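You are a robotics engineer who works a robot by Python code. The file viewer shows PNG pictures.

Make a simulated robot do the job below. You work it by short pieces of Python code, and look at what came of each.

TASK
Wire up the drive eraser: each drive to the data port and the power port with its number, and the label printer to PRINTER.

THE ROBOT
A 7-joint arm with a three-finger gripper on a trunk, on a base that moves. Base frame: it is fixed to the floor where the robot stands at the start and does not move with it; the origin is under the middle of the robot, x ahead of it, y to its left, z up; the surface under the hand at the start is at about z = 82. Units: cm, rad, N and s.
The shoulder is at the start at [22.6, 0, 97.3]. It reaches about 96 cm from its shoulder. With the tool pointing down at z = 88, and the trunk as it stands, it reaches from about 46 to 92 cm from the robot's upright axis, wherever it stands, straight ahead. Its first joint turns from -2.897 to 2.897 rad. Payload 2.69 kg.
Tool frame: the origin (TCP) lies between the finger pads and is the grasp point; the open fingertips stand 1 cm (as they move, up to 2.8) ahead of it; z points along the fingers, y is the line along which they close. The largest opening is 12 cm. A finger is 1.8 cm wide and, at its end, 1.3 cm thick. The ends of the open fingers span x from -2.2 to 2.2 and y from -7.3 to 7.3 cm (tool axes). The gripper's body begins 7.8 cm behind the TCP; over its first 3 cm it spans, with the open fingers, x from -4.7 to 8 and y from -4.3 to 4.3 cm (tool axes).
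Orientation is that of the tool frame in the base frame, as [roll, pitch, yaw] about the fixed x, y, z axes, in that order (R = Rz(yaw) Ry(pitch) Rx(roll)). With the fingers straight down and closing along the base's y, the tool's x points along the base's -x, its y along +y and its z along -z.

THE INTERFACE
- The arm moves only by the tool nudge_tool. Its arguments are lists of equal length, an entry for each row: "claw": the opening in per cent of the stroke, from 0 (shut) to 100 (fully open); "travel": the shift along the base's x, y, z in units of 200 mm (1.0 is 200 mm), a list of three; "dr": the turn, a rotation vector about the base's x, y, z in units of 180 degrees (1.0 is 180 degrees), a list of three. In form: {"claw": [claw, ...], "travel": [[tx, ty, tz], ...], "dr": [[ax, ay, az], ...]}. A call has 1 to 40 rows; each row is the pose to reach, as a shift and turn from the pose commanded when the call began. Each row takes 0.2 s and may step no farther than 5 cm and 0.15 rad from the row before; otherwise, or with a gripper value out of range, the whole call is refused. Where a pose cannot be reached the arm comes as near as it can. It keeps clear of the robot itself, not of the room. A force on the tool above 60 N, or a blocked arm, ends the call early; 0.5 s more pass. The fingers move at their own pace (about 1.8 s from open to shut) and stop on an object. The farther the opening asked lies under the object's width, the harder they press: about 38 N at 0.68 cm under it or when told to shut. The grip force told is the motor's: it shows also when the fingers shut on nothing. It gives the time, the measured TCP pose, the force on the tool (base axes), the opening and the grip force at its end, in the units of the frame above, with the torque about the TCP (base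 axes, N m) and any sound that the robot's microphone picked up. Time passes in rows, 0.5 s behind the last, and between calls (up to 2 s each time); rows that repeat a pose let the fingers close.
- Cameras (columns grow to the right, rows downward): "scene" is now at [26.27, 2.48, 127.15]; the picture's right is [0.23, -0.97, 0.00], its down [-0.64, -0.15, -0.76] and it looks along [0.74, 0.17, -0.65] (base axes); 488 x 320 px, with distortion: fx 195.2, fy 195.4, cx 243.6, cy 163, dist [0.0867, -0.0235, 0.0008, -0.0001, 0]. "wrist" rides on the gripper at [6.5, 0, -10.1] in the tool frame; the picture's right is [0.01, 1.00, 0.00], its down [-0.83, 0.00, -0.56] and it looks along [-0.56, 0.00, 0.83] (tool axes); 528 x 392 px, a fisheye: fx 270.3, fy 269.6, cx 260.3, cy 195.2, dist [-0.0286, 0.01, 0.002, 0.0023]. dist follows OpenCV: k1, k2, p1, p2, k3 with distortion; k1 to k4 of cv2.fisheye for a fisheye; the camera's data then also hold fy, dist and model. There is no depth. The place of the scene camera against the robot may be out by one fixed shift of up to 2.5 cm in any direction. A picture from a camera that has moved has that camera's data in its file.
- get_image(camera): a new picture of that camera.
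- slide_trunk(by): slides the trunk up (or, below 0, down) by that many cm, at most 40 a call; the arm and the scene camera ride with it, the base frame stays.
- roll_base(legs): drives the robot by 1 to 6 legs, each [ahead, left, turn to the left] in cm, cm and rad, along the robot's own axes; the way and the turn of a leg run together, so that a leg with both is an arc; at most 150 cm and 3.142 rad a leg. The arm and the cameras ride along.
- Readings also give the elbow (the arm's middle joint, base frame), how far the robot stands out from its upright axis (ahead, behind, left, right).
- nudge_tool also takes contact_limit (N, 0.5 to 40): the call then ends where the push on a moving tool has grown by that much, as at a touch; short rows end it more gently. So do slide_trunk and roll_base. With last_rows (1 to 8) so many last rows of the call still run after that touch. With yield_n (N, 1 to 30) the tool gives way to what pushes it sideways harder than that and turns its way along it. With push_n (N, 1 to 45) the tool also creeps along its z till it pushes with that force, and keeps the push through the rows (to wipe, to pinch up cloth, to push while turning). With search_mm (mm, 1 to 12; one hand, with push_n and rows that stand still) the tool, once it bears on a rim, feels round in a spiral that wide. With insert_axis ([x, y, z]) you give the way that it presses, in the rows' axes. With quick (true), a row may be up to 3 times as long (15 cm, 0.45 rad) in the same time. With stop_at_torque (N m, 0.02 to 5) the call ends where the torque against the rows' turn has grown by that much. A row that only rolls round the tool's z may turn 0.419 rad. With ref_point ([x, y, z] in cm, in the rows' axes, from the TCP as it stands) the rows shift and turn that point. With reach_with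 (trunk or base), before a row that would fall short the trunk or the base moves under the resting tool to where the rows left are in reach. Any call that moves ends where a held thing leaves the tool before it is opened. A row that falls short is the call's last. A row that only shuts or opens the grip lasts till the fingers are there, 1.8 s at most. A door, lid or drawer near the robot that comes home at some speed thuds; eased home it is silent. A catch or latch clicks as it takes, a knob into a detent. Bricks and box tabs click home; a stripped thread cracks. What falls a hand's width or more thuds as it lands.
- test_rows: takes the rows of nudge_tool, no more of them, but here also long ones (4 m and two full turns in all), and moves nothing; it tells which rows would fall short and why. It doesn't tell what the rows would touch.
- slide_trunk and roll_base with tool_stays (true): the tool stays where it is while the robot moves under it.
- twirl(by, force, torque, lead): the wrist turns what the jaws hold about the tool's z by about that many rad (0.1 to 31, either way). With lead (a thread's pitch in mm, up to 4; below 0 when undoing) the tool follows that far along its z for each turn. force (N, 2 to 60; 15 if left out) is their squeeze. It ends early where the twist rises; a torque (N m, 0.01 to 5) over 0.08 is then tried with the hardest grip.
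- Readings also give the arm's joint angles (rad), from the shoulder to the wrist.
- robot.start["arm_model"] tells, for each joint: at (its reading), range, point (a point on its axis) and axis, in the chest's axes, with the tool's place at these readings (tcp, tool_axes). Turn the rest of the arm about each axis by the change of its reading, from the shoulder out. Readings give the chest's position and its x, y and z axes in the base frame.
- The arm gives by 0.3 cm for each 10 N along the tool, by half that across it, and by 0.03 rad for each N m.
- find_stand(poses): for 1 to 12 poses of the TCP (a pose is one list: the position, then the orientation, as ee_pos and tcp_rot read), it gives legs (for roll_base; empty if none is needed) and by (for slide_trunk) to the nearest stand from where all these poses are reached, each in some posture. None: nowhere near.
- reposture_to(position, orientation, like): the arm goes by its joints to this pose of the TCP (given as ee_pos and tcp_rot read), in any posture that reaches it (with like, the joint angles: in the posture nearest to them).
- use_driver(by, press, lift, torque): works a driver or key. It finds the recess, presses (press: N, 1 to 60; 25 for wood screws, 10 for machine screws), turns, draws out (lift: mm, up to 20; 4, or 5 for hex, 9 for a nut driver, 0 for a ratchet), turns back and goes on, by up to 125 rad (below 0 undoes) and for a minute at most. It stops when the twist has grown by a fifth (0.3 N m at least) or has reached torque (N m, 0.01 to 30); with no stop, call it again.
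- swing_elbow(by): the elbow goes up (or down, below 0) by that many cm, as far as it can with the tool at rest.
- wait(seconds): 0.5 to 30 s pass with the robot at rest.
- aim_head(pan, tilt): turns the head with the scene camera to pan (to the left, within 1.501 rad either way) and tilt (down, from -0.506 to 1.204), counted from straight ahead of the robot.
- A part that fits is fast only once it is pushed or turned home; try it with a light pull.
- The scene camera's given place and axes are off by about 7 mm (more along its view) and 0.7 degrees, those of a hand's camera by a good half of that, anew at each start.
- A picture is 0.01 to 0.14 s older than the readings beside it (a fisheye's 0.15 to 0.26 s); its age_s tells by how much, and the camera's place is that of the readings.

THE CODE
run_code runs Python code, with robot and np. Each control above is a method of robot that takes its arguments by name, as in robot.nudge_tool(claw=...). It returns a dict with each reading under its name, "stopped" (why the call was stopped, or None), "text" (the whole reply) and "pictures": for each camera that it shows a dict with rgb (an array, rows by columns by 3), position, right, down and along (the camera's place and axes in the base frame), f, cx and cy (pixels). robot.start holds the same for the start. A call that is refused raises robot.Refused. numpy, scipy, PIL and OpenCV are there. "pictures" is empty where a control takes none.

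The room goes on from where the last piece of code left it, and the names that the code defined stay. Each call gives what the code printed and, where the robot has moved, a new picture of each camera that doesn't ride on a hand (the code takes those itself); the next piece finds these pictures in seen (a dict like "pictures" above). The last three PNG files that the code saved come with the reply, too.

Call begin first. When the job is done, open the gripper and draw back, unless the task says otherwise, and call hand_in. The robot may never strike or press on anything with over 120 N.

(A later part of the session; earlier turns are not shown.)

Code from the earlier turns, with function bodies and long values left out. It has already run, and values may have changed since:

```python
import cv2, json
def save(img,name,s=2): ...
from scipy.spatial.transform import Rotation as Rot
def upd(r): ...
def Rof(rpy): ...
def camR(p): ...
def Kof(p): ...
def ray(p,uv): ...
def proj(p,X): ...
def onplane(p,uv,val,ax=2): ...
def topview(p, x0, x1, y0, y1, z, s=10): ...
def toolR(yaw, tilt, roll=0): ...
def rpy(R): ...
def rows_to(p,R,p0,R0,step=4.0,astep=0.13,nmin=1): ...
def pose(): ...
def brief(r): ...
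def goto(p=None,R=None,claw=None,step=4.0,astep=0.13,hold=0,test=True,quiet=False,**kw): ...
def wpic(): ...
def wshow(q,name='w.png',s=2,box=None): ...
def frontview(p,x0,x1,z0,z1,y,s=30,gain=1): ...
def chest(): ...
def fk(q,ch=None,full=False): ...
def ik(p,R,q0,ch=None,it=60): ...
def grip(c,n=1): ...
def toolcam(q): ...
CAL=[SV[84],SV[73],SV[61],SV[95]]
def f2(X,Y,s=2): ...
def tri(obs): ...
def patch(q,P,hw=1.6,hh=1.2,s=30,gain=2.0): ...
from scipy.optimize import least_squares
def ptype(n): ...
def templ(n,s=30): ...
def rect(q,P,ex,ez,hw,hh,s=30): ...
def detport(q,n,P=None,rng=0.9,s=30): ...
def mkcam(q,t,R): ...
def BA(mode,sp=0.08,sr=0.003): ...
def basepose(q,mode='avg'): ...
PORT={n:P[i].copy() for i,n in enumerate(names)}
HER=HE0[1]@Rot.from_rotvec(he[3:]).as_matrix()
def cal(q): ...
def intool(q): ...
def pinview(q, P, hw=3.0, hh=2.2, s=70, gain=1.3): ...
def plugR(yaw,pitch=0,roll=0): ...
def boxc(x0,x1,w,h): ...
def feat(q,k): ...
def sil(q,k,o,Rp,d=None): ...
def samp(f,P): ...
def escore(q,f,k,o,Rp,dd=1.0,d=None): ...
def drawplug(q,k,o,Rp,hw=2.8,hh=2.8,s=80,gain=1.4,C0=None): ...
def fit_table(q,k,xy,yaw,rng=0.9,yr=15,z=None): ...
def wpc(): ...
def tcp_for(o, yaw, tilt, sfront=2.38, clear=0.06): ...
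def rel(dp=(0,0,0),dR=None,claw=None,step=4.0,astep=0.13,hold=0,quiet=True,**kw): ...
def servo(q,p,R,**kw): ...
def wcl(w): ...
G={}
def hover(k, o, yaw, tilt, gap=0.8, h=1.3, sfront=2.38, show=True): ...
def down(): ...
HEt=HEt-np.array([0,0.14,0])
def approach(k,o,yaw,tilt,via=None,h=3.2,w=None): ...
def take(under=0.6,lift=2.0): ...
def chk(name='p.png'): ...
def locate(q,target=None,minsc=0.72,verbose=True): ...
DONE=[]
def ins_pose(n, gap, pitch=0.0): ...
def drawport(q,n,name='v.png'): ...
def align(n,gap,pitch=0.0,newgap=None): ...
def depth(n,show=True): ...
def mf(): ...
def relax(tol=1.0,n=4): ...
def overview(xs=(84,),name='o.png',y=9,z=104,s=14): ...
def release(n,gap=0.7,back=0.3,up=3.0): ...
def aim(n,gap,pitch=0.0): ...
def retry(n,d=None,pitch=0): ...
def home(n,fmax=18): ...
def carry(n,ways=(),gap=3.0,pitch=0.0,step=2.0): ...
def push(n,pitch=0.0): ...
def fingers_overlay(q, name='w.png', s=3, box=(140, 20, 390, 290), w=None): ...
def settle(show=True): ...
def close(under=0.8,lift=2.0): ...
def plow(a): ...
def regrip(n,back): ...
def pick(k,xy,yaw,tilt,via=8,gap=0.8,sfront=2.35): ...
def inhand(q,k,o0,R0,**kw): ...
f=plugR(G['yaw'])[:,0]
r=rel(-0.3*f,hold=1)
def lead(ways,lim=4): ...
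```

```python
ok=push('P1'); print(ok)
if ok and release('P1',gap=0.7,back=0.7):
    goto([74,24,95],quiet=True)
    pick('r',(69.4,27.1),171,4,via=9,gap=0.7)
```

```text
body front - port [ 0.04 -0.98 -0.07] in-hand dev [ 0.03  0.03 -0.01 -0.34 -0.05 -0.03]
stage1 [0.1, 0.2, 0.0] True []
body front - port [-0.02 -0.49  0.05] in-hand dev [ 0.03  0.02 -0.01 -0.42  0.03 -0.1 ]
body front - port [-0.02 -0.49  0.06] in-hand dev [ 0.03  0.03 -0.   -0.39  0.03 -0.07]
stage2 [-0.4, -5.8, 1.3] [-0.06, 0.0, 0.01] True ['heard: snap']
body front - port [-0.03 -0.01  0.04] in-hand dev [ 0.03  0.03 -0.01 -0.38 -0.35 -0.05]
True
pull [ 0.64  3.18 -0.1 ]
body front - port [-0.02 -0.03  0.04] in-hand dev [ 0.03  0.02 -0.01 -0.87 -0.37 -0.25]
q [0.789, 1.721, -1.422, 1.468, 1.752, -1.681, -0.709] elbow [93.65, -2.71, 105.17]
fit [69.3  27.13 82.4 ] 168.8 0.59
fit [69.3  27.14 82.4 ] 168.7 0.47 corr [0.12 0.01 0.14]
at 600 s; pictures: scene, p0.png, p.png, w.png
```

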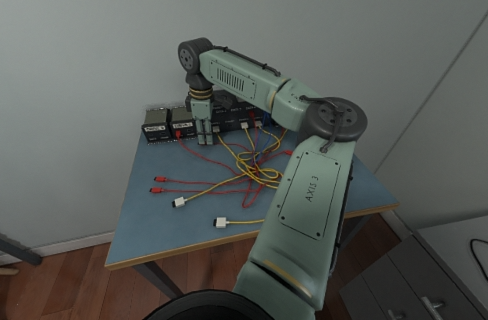

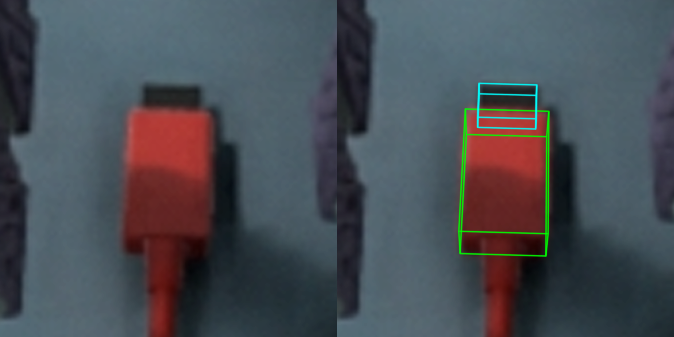

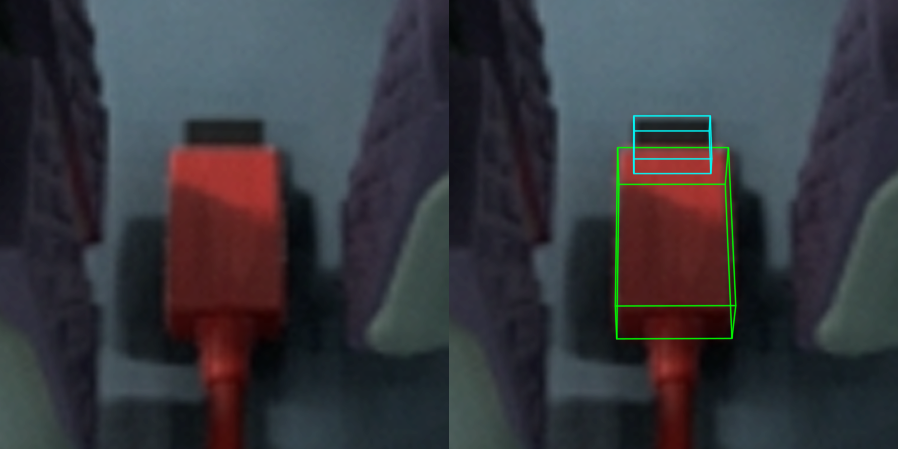

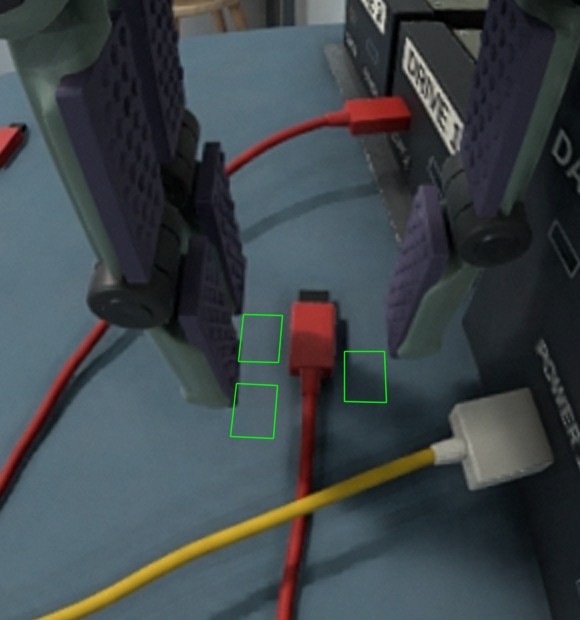

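```python
take(under=0.7,lift=1.5)
if lead([(70.5,23,88,140),(72,22,91,100),(72.9,24,92,90)]):
    carry('D1')
wshow(wpc(),s=1.5)
```

```text
touch z-target 0.08 [0.1, 1.0, 0.6] True
last corr [-0.06  0.1   0.  ] oT [-2.35 -0.01  2.77]
w 1.4 ff 27.1 F [-0.2, 0.3, -1.2]
in hand [-2.36  0.02  2.78] dev [ 0.01  0.03 -0.   -0.3  -0.26 -0.08] score 0.4
way [70.57, 22.96, 88.25] F [0.3, 1.1, 0.0] w 1.4 []
way [71.87, 22.14, 90.81] F [0.3, 0.0, 0.6] w 1.4 []
way [72.99, 23.99, 92.21] F [-0.2, -0.1, 0.0] w 1.4 []
F [0.8, 0.1, -0.4] w 1.4 q [0.801, 1.861, -1.48, 1.466, 1.803, -1.627, 0.684]
ports [('d1P', 0.72), ('D1', 0.62), ('D3', 0.87), ('P2', 0.83)] shift [-0.15  0.02 -0.01] res px 0.23
in-hand dev [ 0.01  0.01 -0.   -0.55 -0.1  -0.08] 0.27 | corr [-0.06  0.08  0.12] rot [-0.56 -0.08  0.19]
aim [-0.04 -0.03 -0.1 ]
aim [-0.04  0.08 -0.1 ]
aim [ 0.04 -0.04  0.03]
at 618 s; pictures: scene, p.png, v.png, w.png
```

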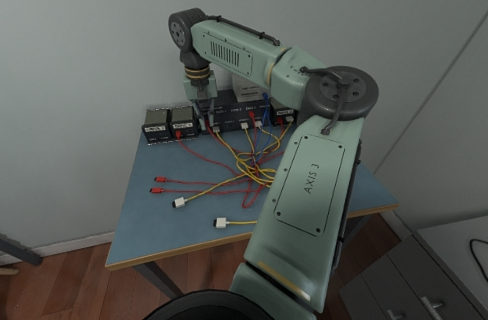

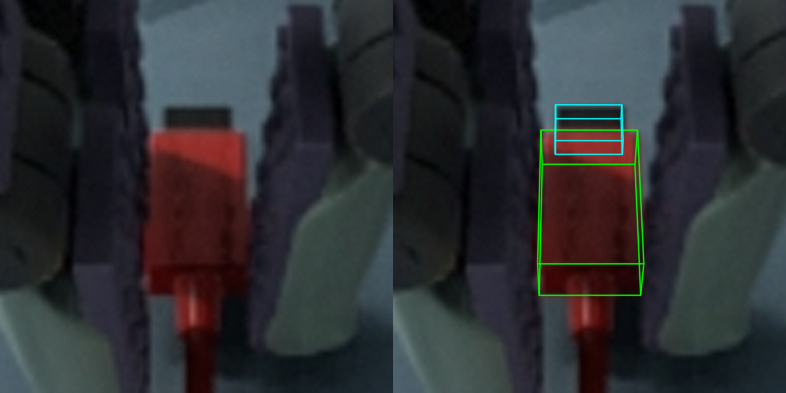

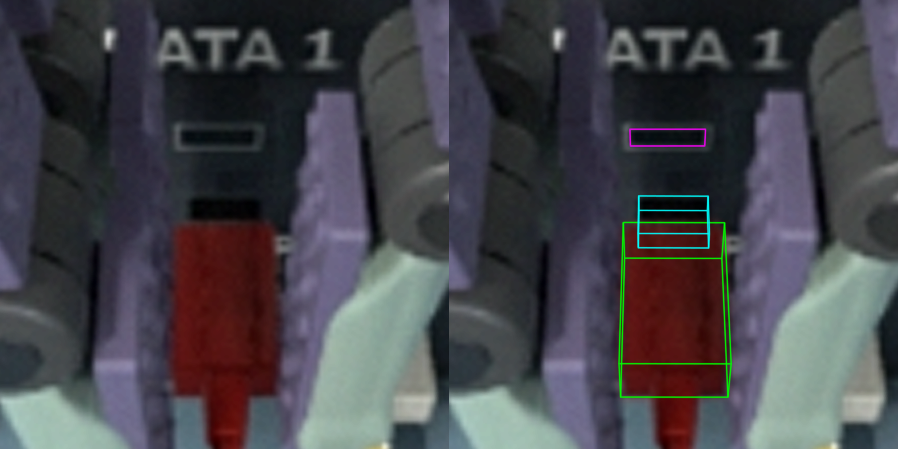

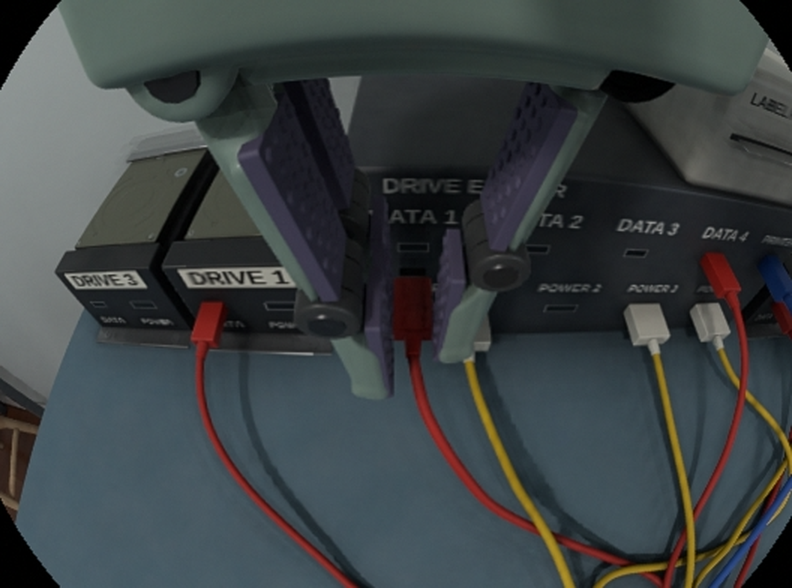

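```python
ok=push('D1'); print(ok)
if ok and release('D1',gap=0.7,back=0.7):
    overview((72,98),y=5,z=105)
```

```text
body front - port [-0.06 -0.98 -0.05] in-hand dev [ 0.    0.01 -0.   -0.82 -0.07 -0.02]
stage1 [0.9, -0.9, 0.8] True []
body front - port [ 0.01 -0.49  0.01] in-hand dev [-0.    0.02 -0.   -0.87 -0.08  0.  ]
body front - port [ 0.01 -0.49  0.01] in-hand dev [ 0.    0.02 -0.   -0.84 -0.1  -0.03]
stage2 [-0.6, -17.8, 1.2] [-0.4, 0.01, 0.03] False ['heard: snap']
body front - port [ 0.02 -0.01  0.01] in-hand dev [-0.02  0.02 -0.01 -0.88 -0.2  -0.03]
True
pull [-0.55  3.6  -0.42]
body front - port [ 0.01 -0.01  0.01] in-hand dev [-0.01  0.01 -0.   -0.77 -0.23 -0.03]
at 644 s; pictures: scene, v.png, w.png, o.png
```

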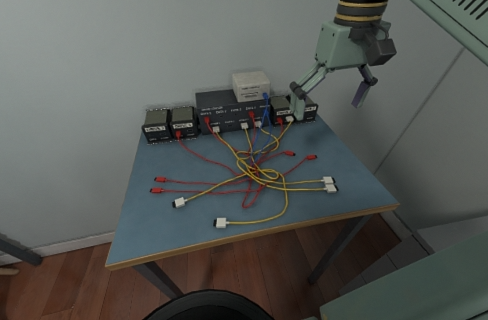

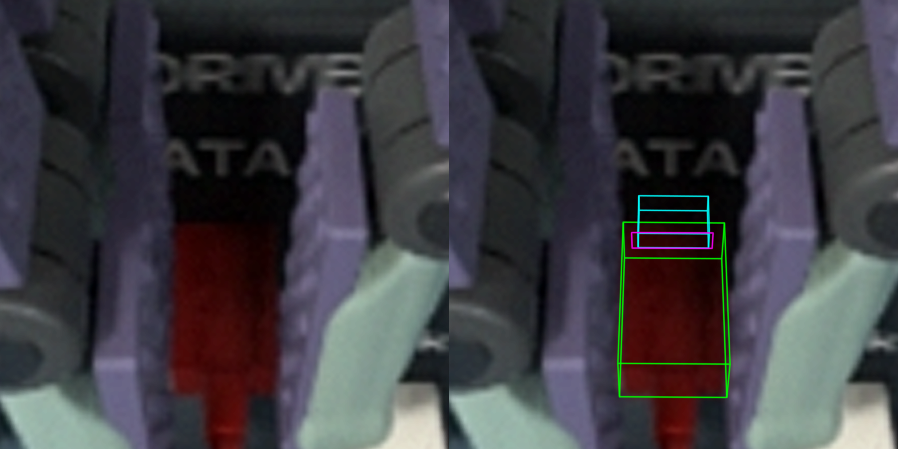

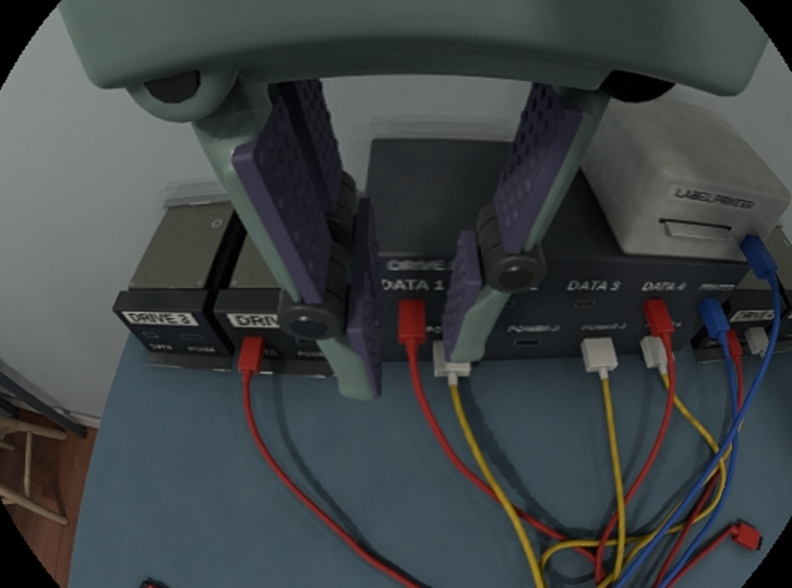

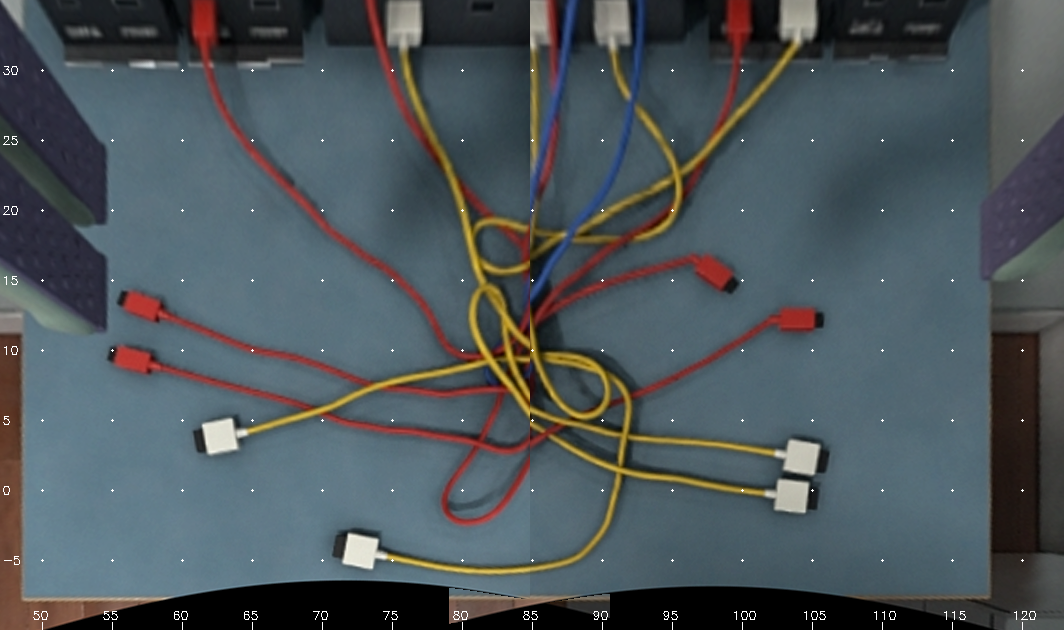

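```python
r=goto([88,6,95],toolR(90,-3),hold=3,quiet=True); q=wpc()
im=rect(q,[87,7,82.6],[1,0,0],[0,1,0],11,12,40); save(np.clip(im*1.5,0,255).astype(np.uint8),'k.png',1)
r=goto([86,9,94],toolR(130,5),hold=3,quiet=True); q=wpc(); wshow(q,s=3,box=(100,0,430,290))
```

```text
at 648 s; pictures: scene, k.png, w.png
```

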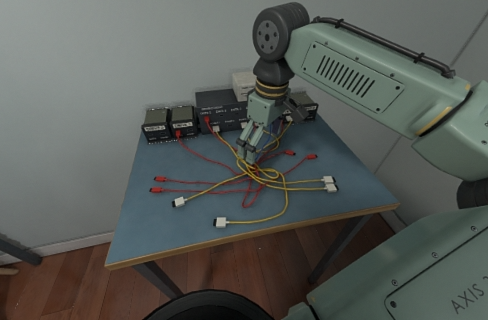

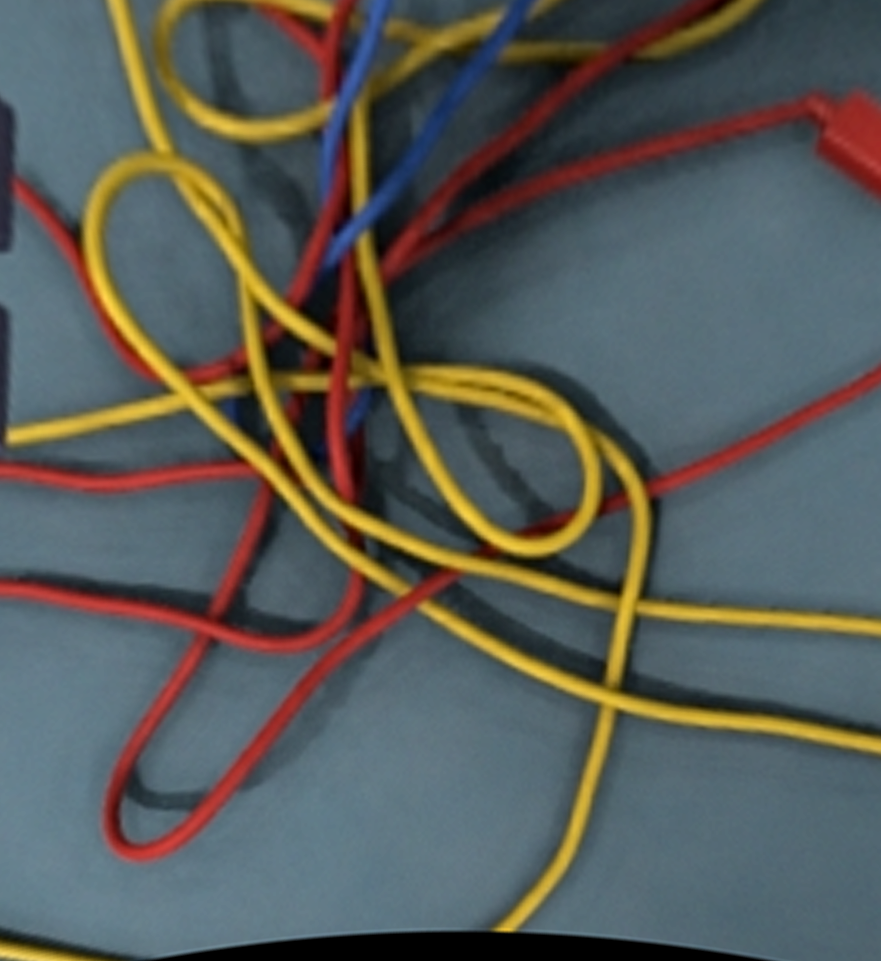

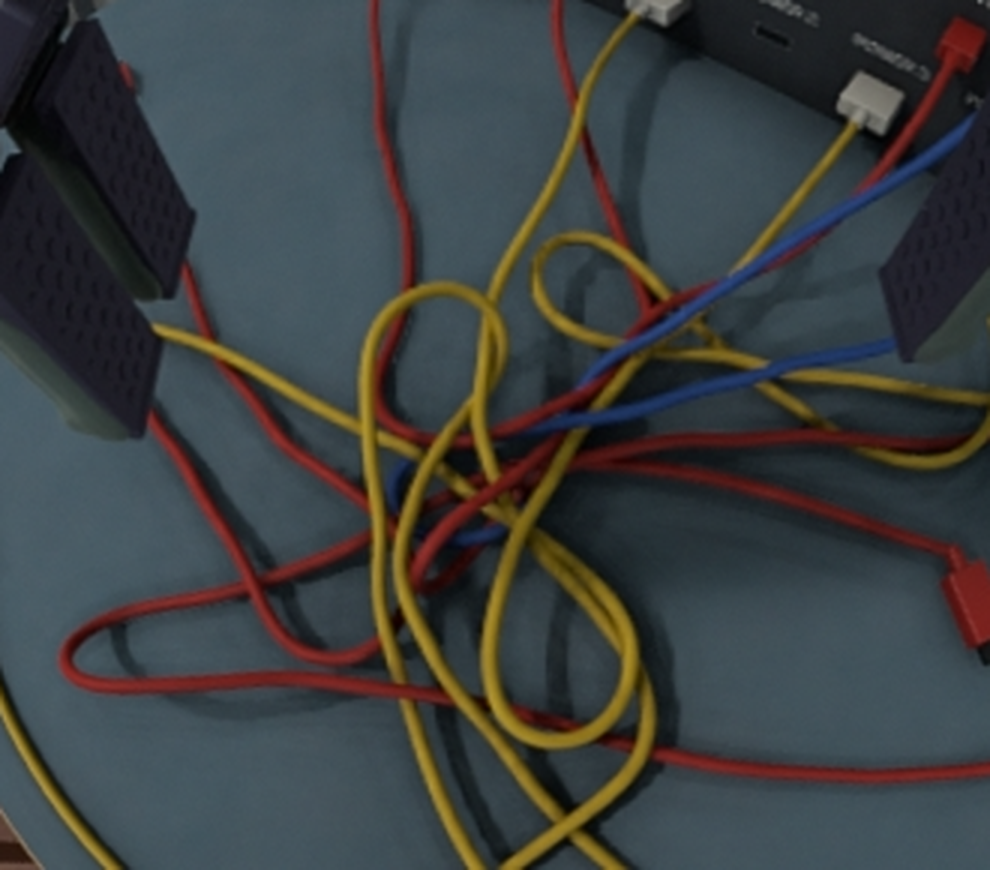

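```python
goto([96,8,99],toolR(60,4),claw=35,quiet=True)
pick('r',(98.9,14.7),-35,4,via=12,gap=0.7)
```

```text
q [1.309, 1.916, -1.585, 1.606, 1.876, -1.599, 2.466] elbow [102.69, -18.29, 111.5]
fit [98.77 14.85 82.4 ] -35.9 0.58
fit [98.7  14.97 82.4 ] -36.1 0.52 corr [-0.05  0.15  0.08]
at 656 s; pictures: scene, p0.png, p.png, w.png
```

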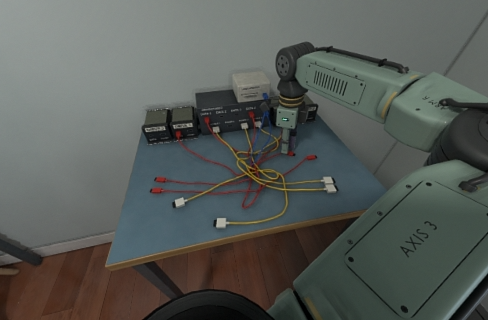

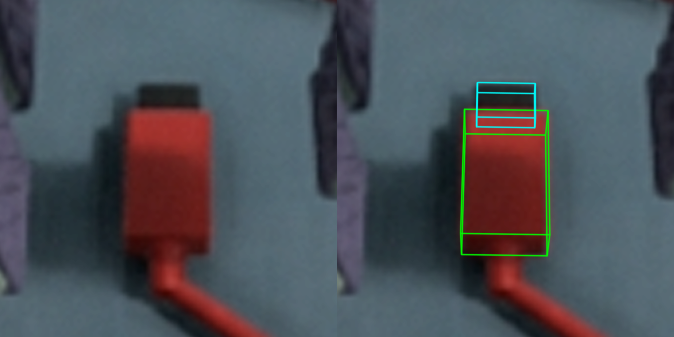

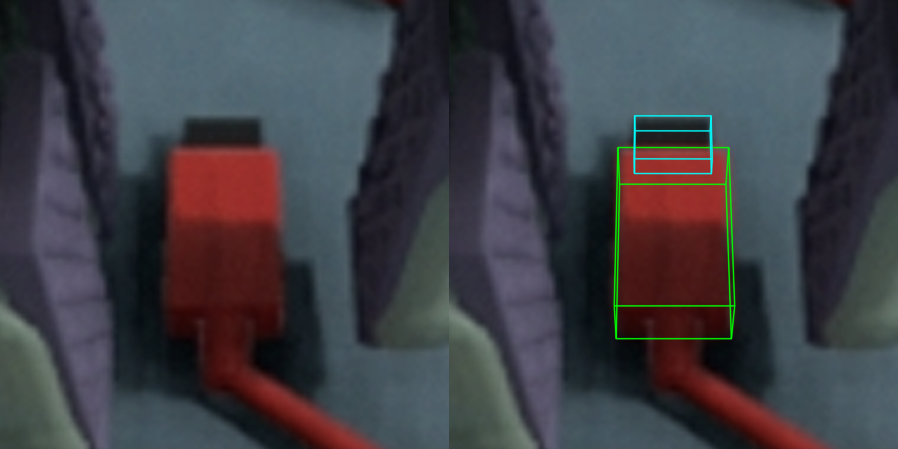

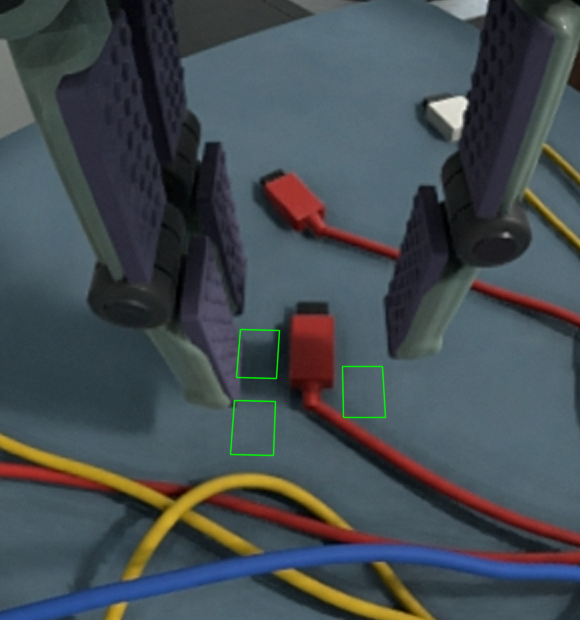

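```python
take(under=0.7,lift=2.5)
if lead([(101,16,90,10),(106,19,90,60),(108.4,23,89,90)]):
    carry('d2D')
wshow(wpc(),s=1.5)
```

```text
touch z-target -0.04 [0.2, 0.0, 0.6] True
last corr [ 0.09 -0.1   0.  ] oT [-2.37  0.03  2.74]
w 1.45 ff 37.9 F [-0.2, -0.2, 1.0]
in hand [-2.37 -0.05  2.76] dev [-0.   -0.   -0.   -1.61 -0.24  0.  ] score 0.41
way [101.0, 15.93, 89.9] F [0.0, -0.8, -0.9] w 1.45 []
way [105.89, 19.03, 89.98] F [-0.4, -0.2, -0.7] w 1.45 []
way [108.45, 23.0, 89.03] F [-0.7, -0.8, -1.0] w 1.45 []
F [-1.0, -0.4, -0.3] w 1.45 q [1.007, 1.717, -1.487, 0.833, 1.637, -1.66, -0.185]
ports [('d2D', 0.71)] shift [-0.09  0.02  0.02] res px 0.01
in-hand dev [-0.01  0.01 -0.01 -2.26 -0.25  0.02] 0.3 | corr [ 0.03  0.02 -0.12] rot [-0.17 -0.04  0.49]
aim [-0.07 -0.07 -0.01]
aim [ 0.04  0.04 -0.03]
at 682 s; pictures: scene, p.png, v.png, w.png
```

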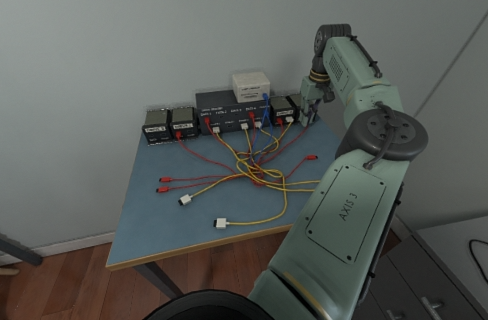

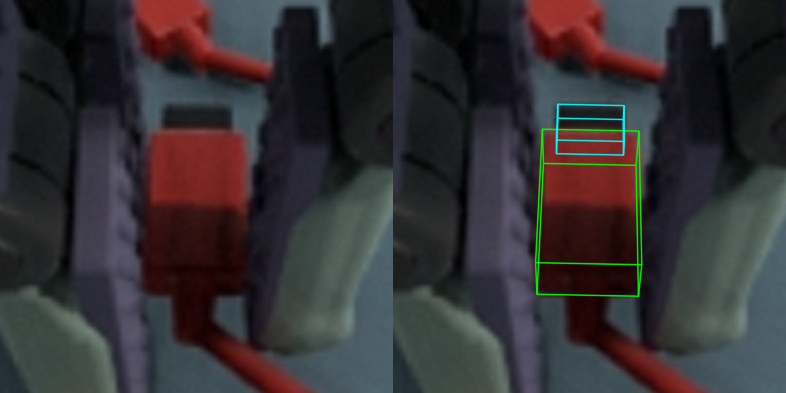

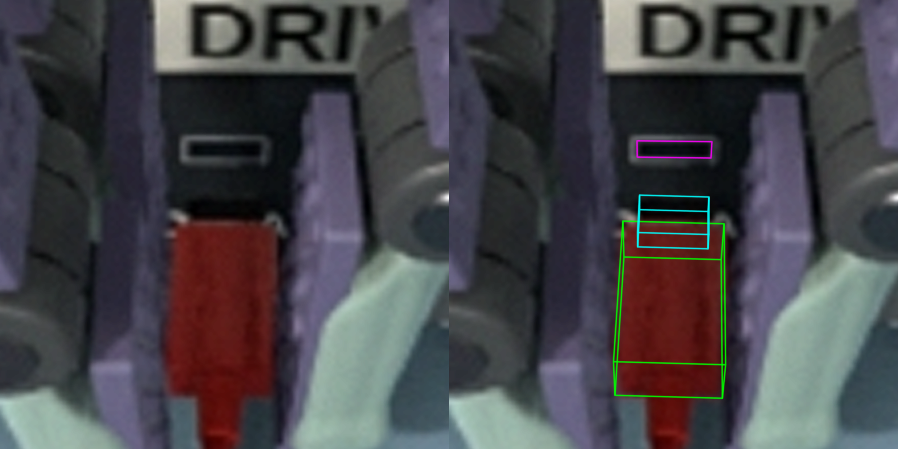

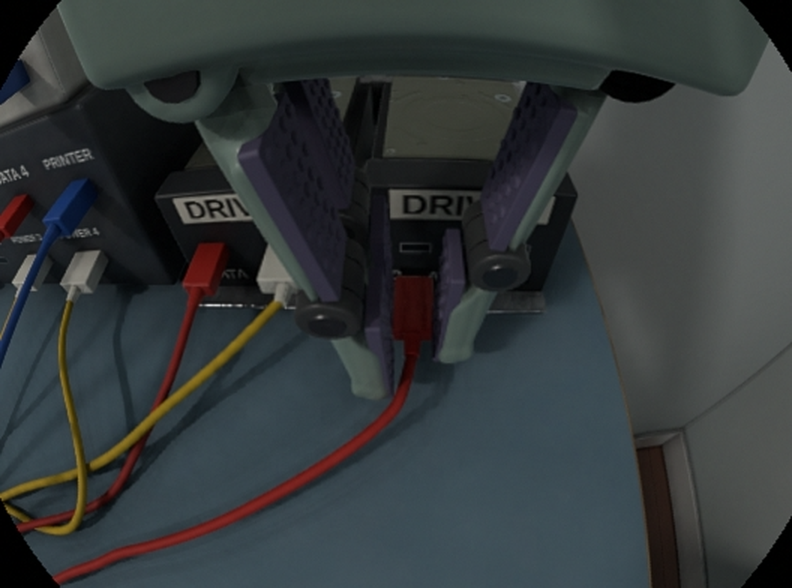

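```python
# label landmarks, cut from the calibration views
LM={}
def addlm(name,P,hw,hh,i):
    c,_=locate(cal(CAL[i]),verbose=False); P=np.array(P,float)
    LM[name]=(P,hw,hh,rect(c,P,[1,0,0],[0,0,1],hw,hh,30).astype(np.float32).mean(2))
_d=DONE[:]; DONE.clear()
for nm,a,i in (('3','d3D',2),('1','d1D',2),('4','d4D',6),('2','d2D',7)):
    b=PORT[a]
    for j,dx in enumerate((0.1,1.9,3.7)): addlm(f'L{nm}{j}',b+[dx,0,2.2],0.8,0.6,i)
for a,i in (('D1',1),('D2',0),('D3',0),('D4',0),('PR',3)): addlm('T'+a,PORT[a]+[0,0,1.7],0.8,0.5,i)
for a,i in (('P1',1),('P2',0),('P3',0),('P4',3)): addlm('T'+a,PORT[a]+[0,0,1.7],0.9,0.45,i)
DONE.extend(_d)
save(np.hstack([np.pad(v[3],((0,40-v[3].shape[0]),(0,3))) for v in LM.values()]).clip(0,255).astype(np.uint8),'lm.png',1.3)
def detlm(q,name,rng=0.45,s=30):
    P,hw,hh,T=LM[name]; g=rect(q,P,[1,0,0],[0,0,1],int(hw*s)/s+rng+1e-3,int(hh*s)/s+rng+1e-3,s).astype(np.float32).mean(2)
    m=cv2.matchTemplate(g,cv2.GaussianBlur(T,(0,0),0.8),cv2.TM_CCOEFF_NORMED); iy,ix=np.unravel_index(m.argmax(),m.shape)
    if not(0<iy<m.shape[0]-1 and 0<ix<m.shape[1]-1): return None,0
    dx=.5*(m[iy,ix-1]-m[iy,ix+1])/(m[iy,ix-1]-2*m[iy,ix]+m[iy,ix+1]); dy=.5*(m[iy-1,ix]-m[iy+1,ix])/(m[iy-1,ix]-2*m[iy,ix]+m[iy+1,ix])
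    return P+np.array([(ix+dx-(m.shape[1]-1)/2)/s,0,-(iy+dy-(m.shape[0]-1)/2)/s]),m.max()
def locate(q,target=None,minsc=0.72,verbose=True):
    obs=[]
    q=mkcam(q,q['position']+[-0.14,0.04,0],camR(q)); q['tcp']=q['tcp']+[-0.14,0.04,0]
    for n in PORT:
        if n in DONE or np.linalg.norm(PORT[n]-q['position'])>24: continue
        X,sc=detport(q,n,rng=0.55)
        if sc>(0.55 if n==target else minsc): obs.append((n,proj(q,X)[0],sc,PORT[n],0.2 if n==target else 0.4))
    for n in LM:
        if np.linalg.norm(LM[n][0]-q['position'])>20: continue
        X,sc=detlm(q,n)
        if sc>0.8: obs.append((n,proj(q,X)[0],sc,LM[n][0],0.5))
    R=camR(q); t=q['position']
    def cam(x): return mkcam(q,t+x[:3],Rot.from_rotvec(x[3:]).as_matrix()@R)
    if not obs: print('no landmarks seen'); return q,[]
    P=np.array([o[3] for o in obs]); U=np.array([o[1] for o in obs]); w=1/np.array([o[4] for o in obs])[:,None]
    s=least_squares(lambda x:np.r_[((proj(cam(x),P)-U)*w).ravel(),x[:3]/0.1,x[3:]/0.003],np.zeros(6),loss='soft_l1',f_scale=2)
    c=cam(s.x); c['Rt']=camR(c)@HER.T; c['tcp']=c['position']-c['Rt']@HEt
    if verbose: print('marks',[(o[0],round(float(o[2]),2)) for o in obs],'shift',c['tcp']-q['tcp'],'res px',np.abs(proj(c,P)-U).max().round(2))
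    return c,[o[0] for o in obs]
q=wpc(); c1,_=locate(q,'d2D'); c2,_=locate(q,None,minsc=0.99); print(c1['tcp'],c2['tcp'])
```

```text
marks [('d2D', 0.74), ('L40', 0.95), ('L20', 0.88), ('TPR', 0.98)] shift [ 0.01  0.01 -0.04] res px 0.17
marks [('L40', 0.95), ('L20', 0.88), ('TPR', 0.98)] shift [ 0.    0.02 -0.04] res px 0.09
[108.34  27.68  87.48] [108.34  27.69  87.48]
at 684 s; pictures: lm.png
```

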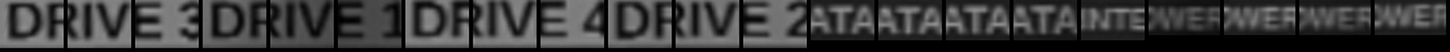

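```python
ok=push('d2D'); print(ok)
if ok and release('d2D',gap=0.7,back=0.5):
    overview((98,72),y=5,z=105)
```

```text
body front - port [-0.09 -0.91  0.02] in-hand dev [-0.02  0.01 -0.   -1.93 -0.19 -0.02]
stage1 [-0.4, -1.1, -0.4] True []
body front - port [ 0.03 -0.57 -0.01] in-hand dev [-0.02  0.01 -0.   -1.76 -0.11 -0.01]
body front - port [ 0.03 -0.56 -0.01] in-hand dev [-0.02  0.01 -0.   -1.85 -0.14  0.03]
stage2 [-1.7, -4.3, -0.1] [-0.14, 0.03, -0.08] True ['heard: snap']
body front - port [ 0.02 -0.04  0.01] in-hand dev [-0.05  0.02 -0.   -1.45 -0.03  0.05]
True
pull [ 0.82  2.51 -0.15]
body front - port [ 0.03 -0.04  0.01] in-hand dev [-0.04  0.01 -0.   -1.69 -0.13  0.04]
at 713 s; pictures: scene, v.png, w.png, o.png
```

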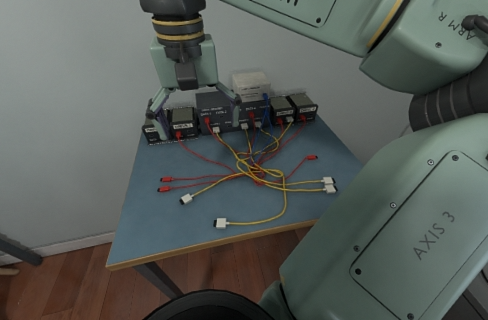

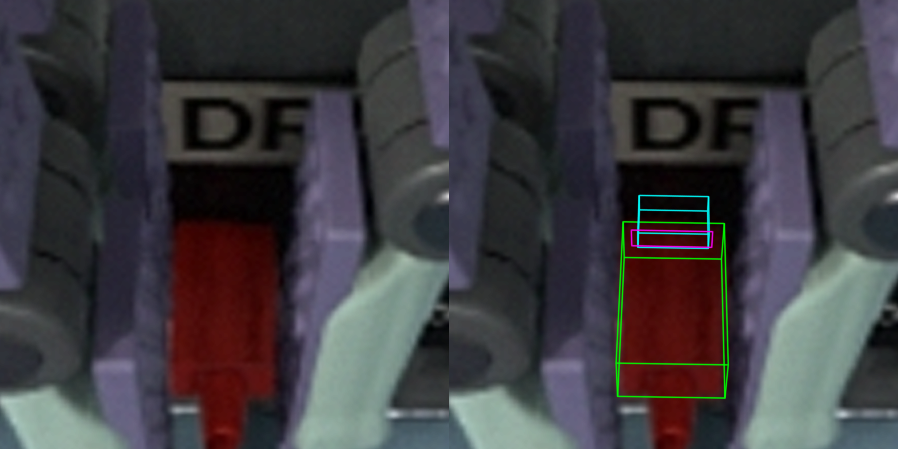

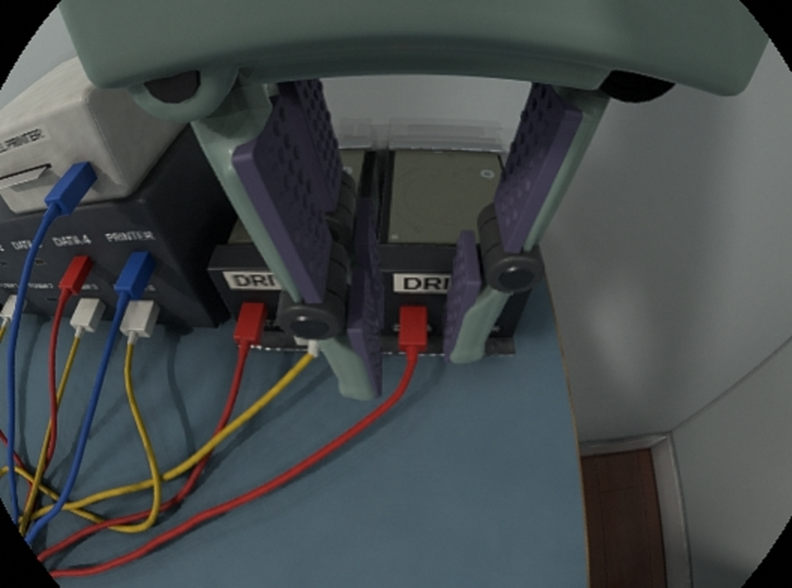

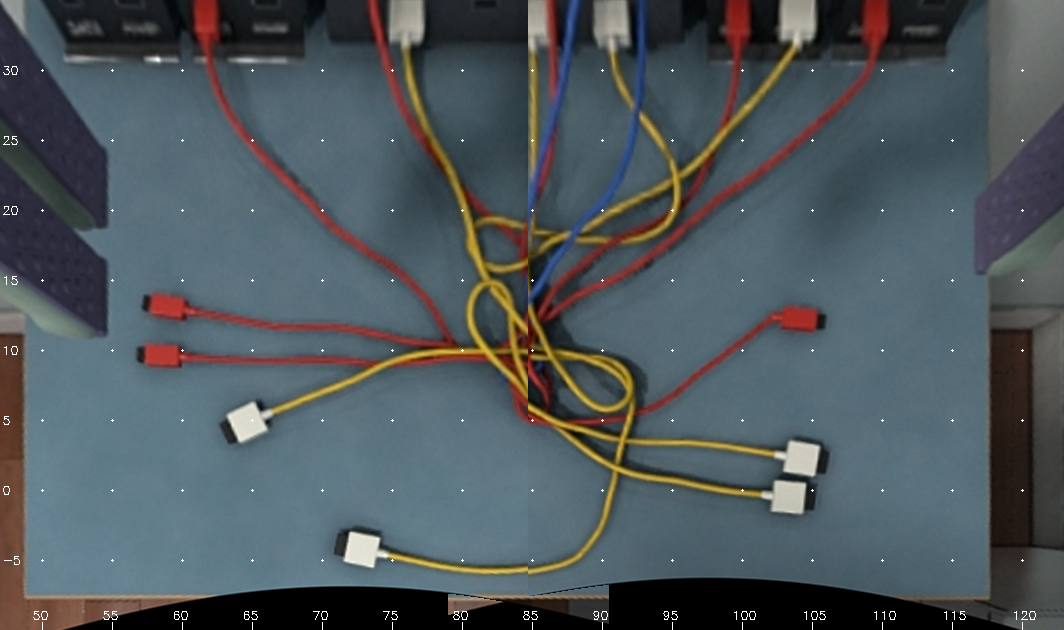

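```python
pick('w',(105.4,2.3),-5,9,via=14,gap=0.6,sfront=2.3)
```

```text
q [1.723, 1.789, -1.389, 1.988, 1.695, -1.702, 1.932] elbow [106.0, -32.1, 108.41]
fit [105.24   2.06  82.42] -10.1 0.71
fit [105.24   2.15  82.42] -9.1 0.48 corr [0.   0.01 0.04]
at 720 s; pictures: scene, p0.png, p.png, w.png
```

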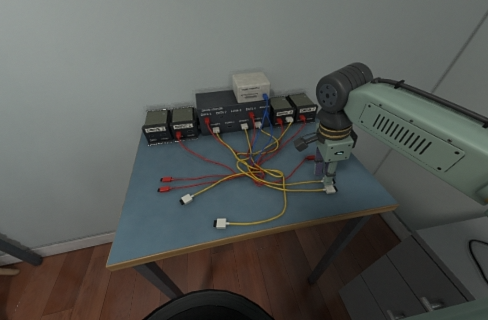

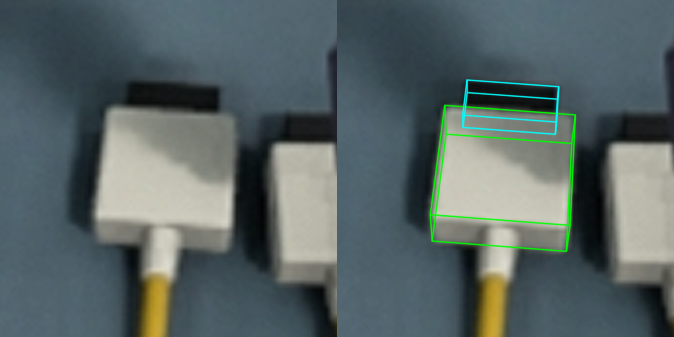

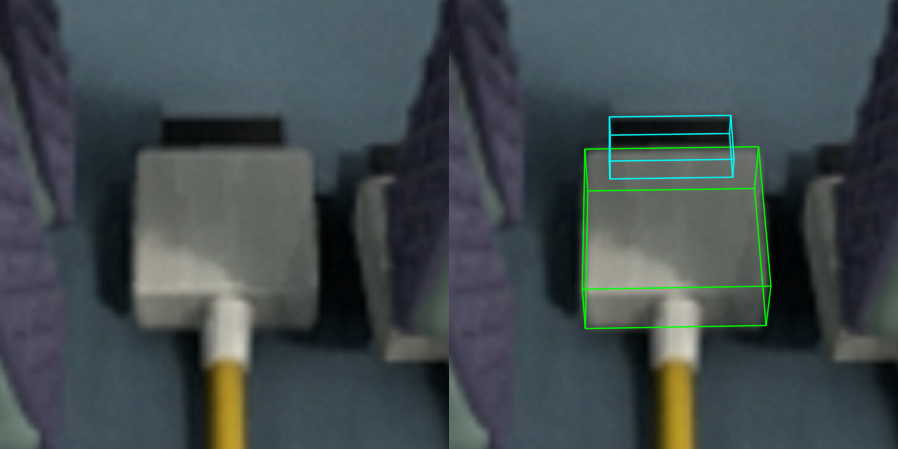

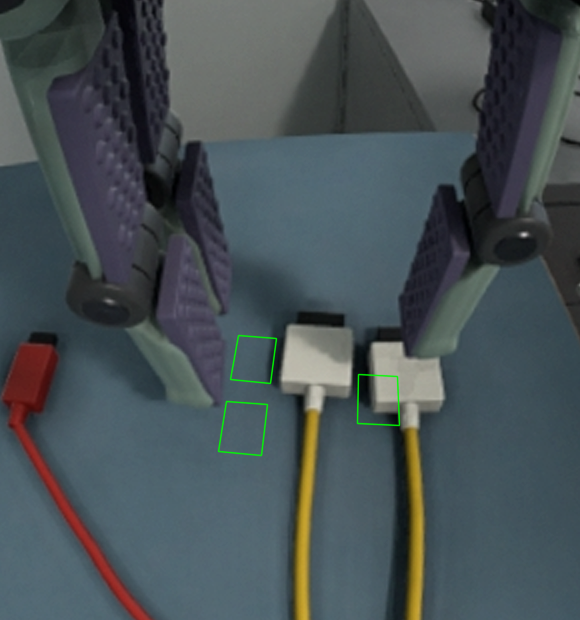

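```python
Rp=plugR(G['yaw']); f,l=Rp[:,0],Rp[:,1]
rel(-2.0*f+0.2*l,hold=1)
if down():
    r=rel(2.0*f-0.25*l,step=0.2,hold=2,contact_limit=5); print(r['force'],r['stopped']); settle()
```

```text
touch z-target 0.01 [-0.2, 1.3, 1.1] True
[-0.1, 0.1, 0.5] None
dz 0.02 fit [105.17   2.13  82.42] -10.2 was [105.24   2.15  82.42] -9.1 corr [ 0.15 -0.    0.  ]
at 727 s; pictures: scene, p.png, w.png
```

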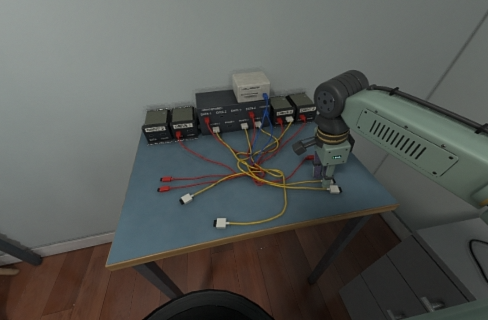

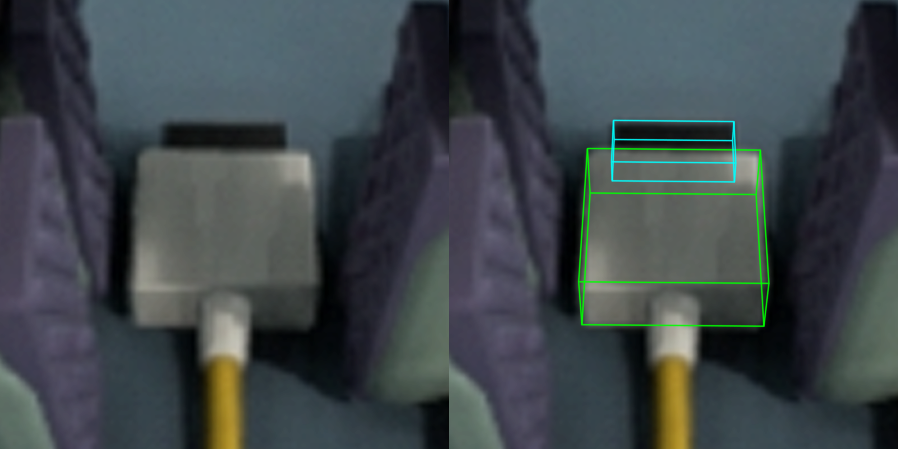

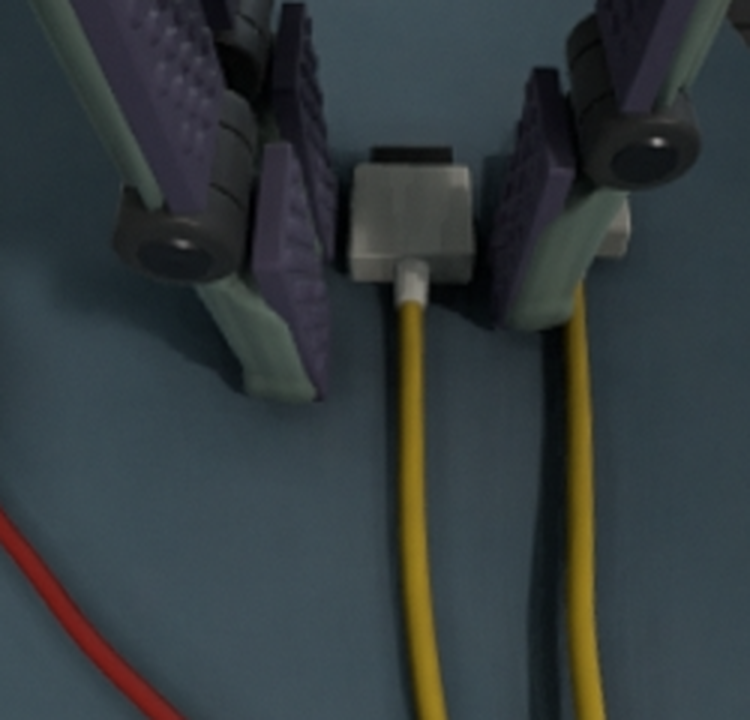

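```python
close(under=0.8,lift=3)
if lead([(99,3,98,10),(90,5,105,45),(82,12,104,85),(80.7,20,95,90),(80.7,24,90,90)]):
    carry('P2',pitch=2.5)
wshow(wpc(),s=1.5)
```

```text
oT [-2.28 -0.05  3.12]
w 2.21 ff 37.1 F [-0.6, 0.3, 0.2]
in hand [-2.28 -0.06  3.12] dev [-0.   -0.01 -0.   -1.57  0.07 -0.07] score 0.37
way [99.2, 3.01, 97.99] F [-1.2, -0.8, -0.7] w 2.21 []
way [89.73, 5.02, 105.05] F [-0.1, 0.1, -0.5] w 2.21 []
way [82.1, 12.05, 103.91] F [0.3, 0.2, 0.1] w 2.21 []
way [80.68, 19.99, 94.85] F [0.3, -1.4, -0.2] w 2.21 []
way [80.75, 23.96, 90.12] F [0.3, -0.2, 0.5] w 2.21 []
F [0.7, -1.0, -0.2] w 2.21 q [1.004, 1.7, -1.422, 1.614, 1.595, -1.541, 0.599]
marks [('d1P', 0.87), ('P2', 0.58), ('TD3', 0.92), ('TD4', 0.94), ('TPR', 0.97), ('TP2', 0.81)] shift [-0.01  0.03  0.11] res px 0.26
in-hand dev [-0.02  0.02 -0.   -2.65  0.27 -0.08] 0.38 | corr [ 0.04 -0.01  0.03] rot [-0.25 -0.27  0.59]
aim [ 0.06 -0.03 -0.07]
aim [ 0.04 -0.01 -0.07]
aim [ 0.02 -0.01  0.03]
at 759 s; pictures: scene, p.png, v.png, w.png
```

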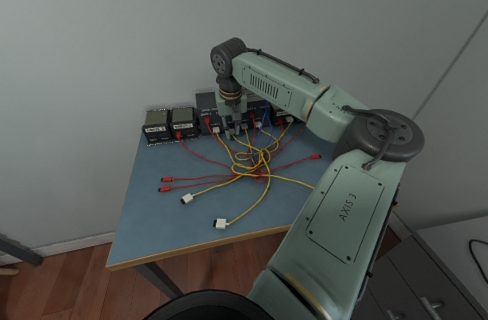

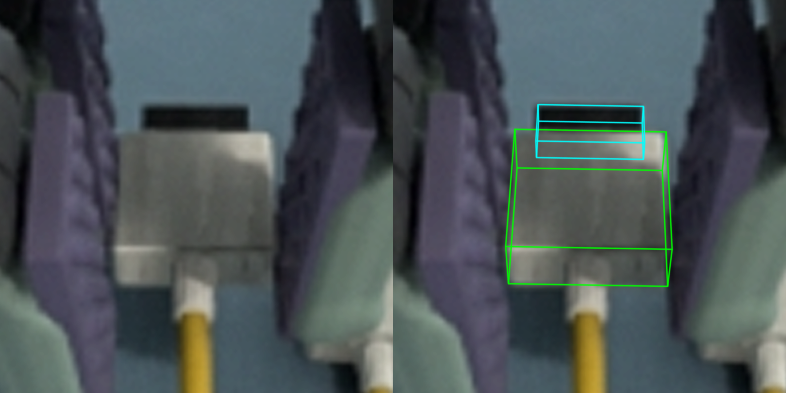

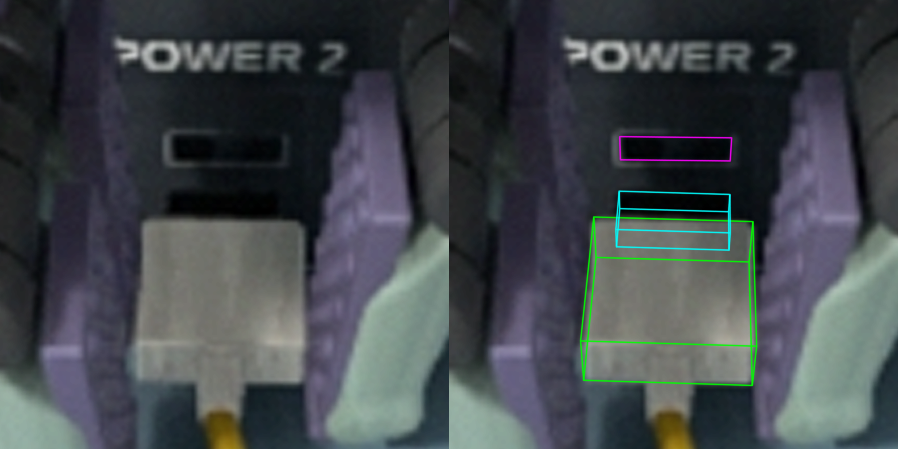

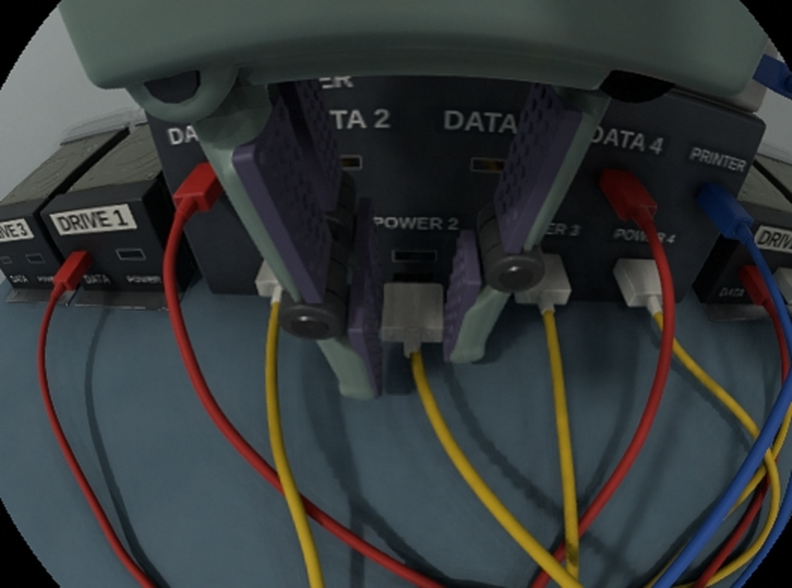

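```python
ok=push('P2',pitch=2.0); print(ok)
if ok and release('P2',gap=0.7,back=0.7):
    overview((72,98),y=5,z=105)
```

```text
body front - port [ 0.06 -1.1  -0.08] in-hand dev [-0.02  0.02 -0.01 -2.65  0.01 -0.07]
stage1 [0.3, -1.8, -1.4] True []
body front - port [ 0.   -0.54 -0.01] in-hand dev [-0.01  0.02 -0.01 -2.94  0.04 -0.27]
body front - port [ 0.   -0.54 -0.02] in-hand dev [-0.01  0.02 -0.01 -2.97 -0.02 -0.26]
stage2 [-0.2, -4.8, 2.0] [-0.1, -0.02, -0.05] True ['heard: snap']
body front - port [ 0.   -0.04  0.01] in-hand dev [-0.01  0.02 -0.01 -2.74 -0.18 -0.19]
True
pull [ 0.9   5.48 -0.48]
body front - port [-0.01 -0.07  0.01] in-hand dev [-0.03  0.01 -0.   -1.98  0.05 -0.01]
at 786 s; pictures: scene, v.png, w.png, o.png
```

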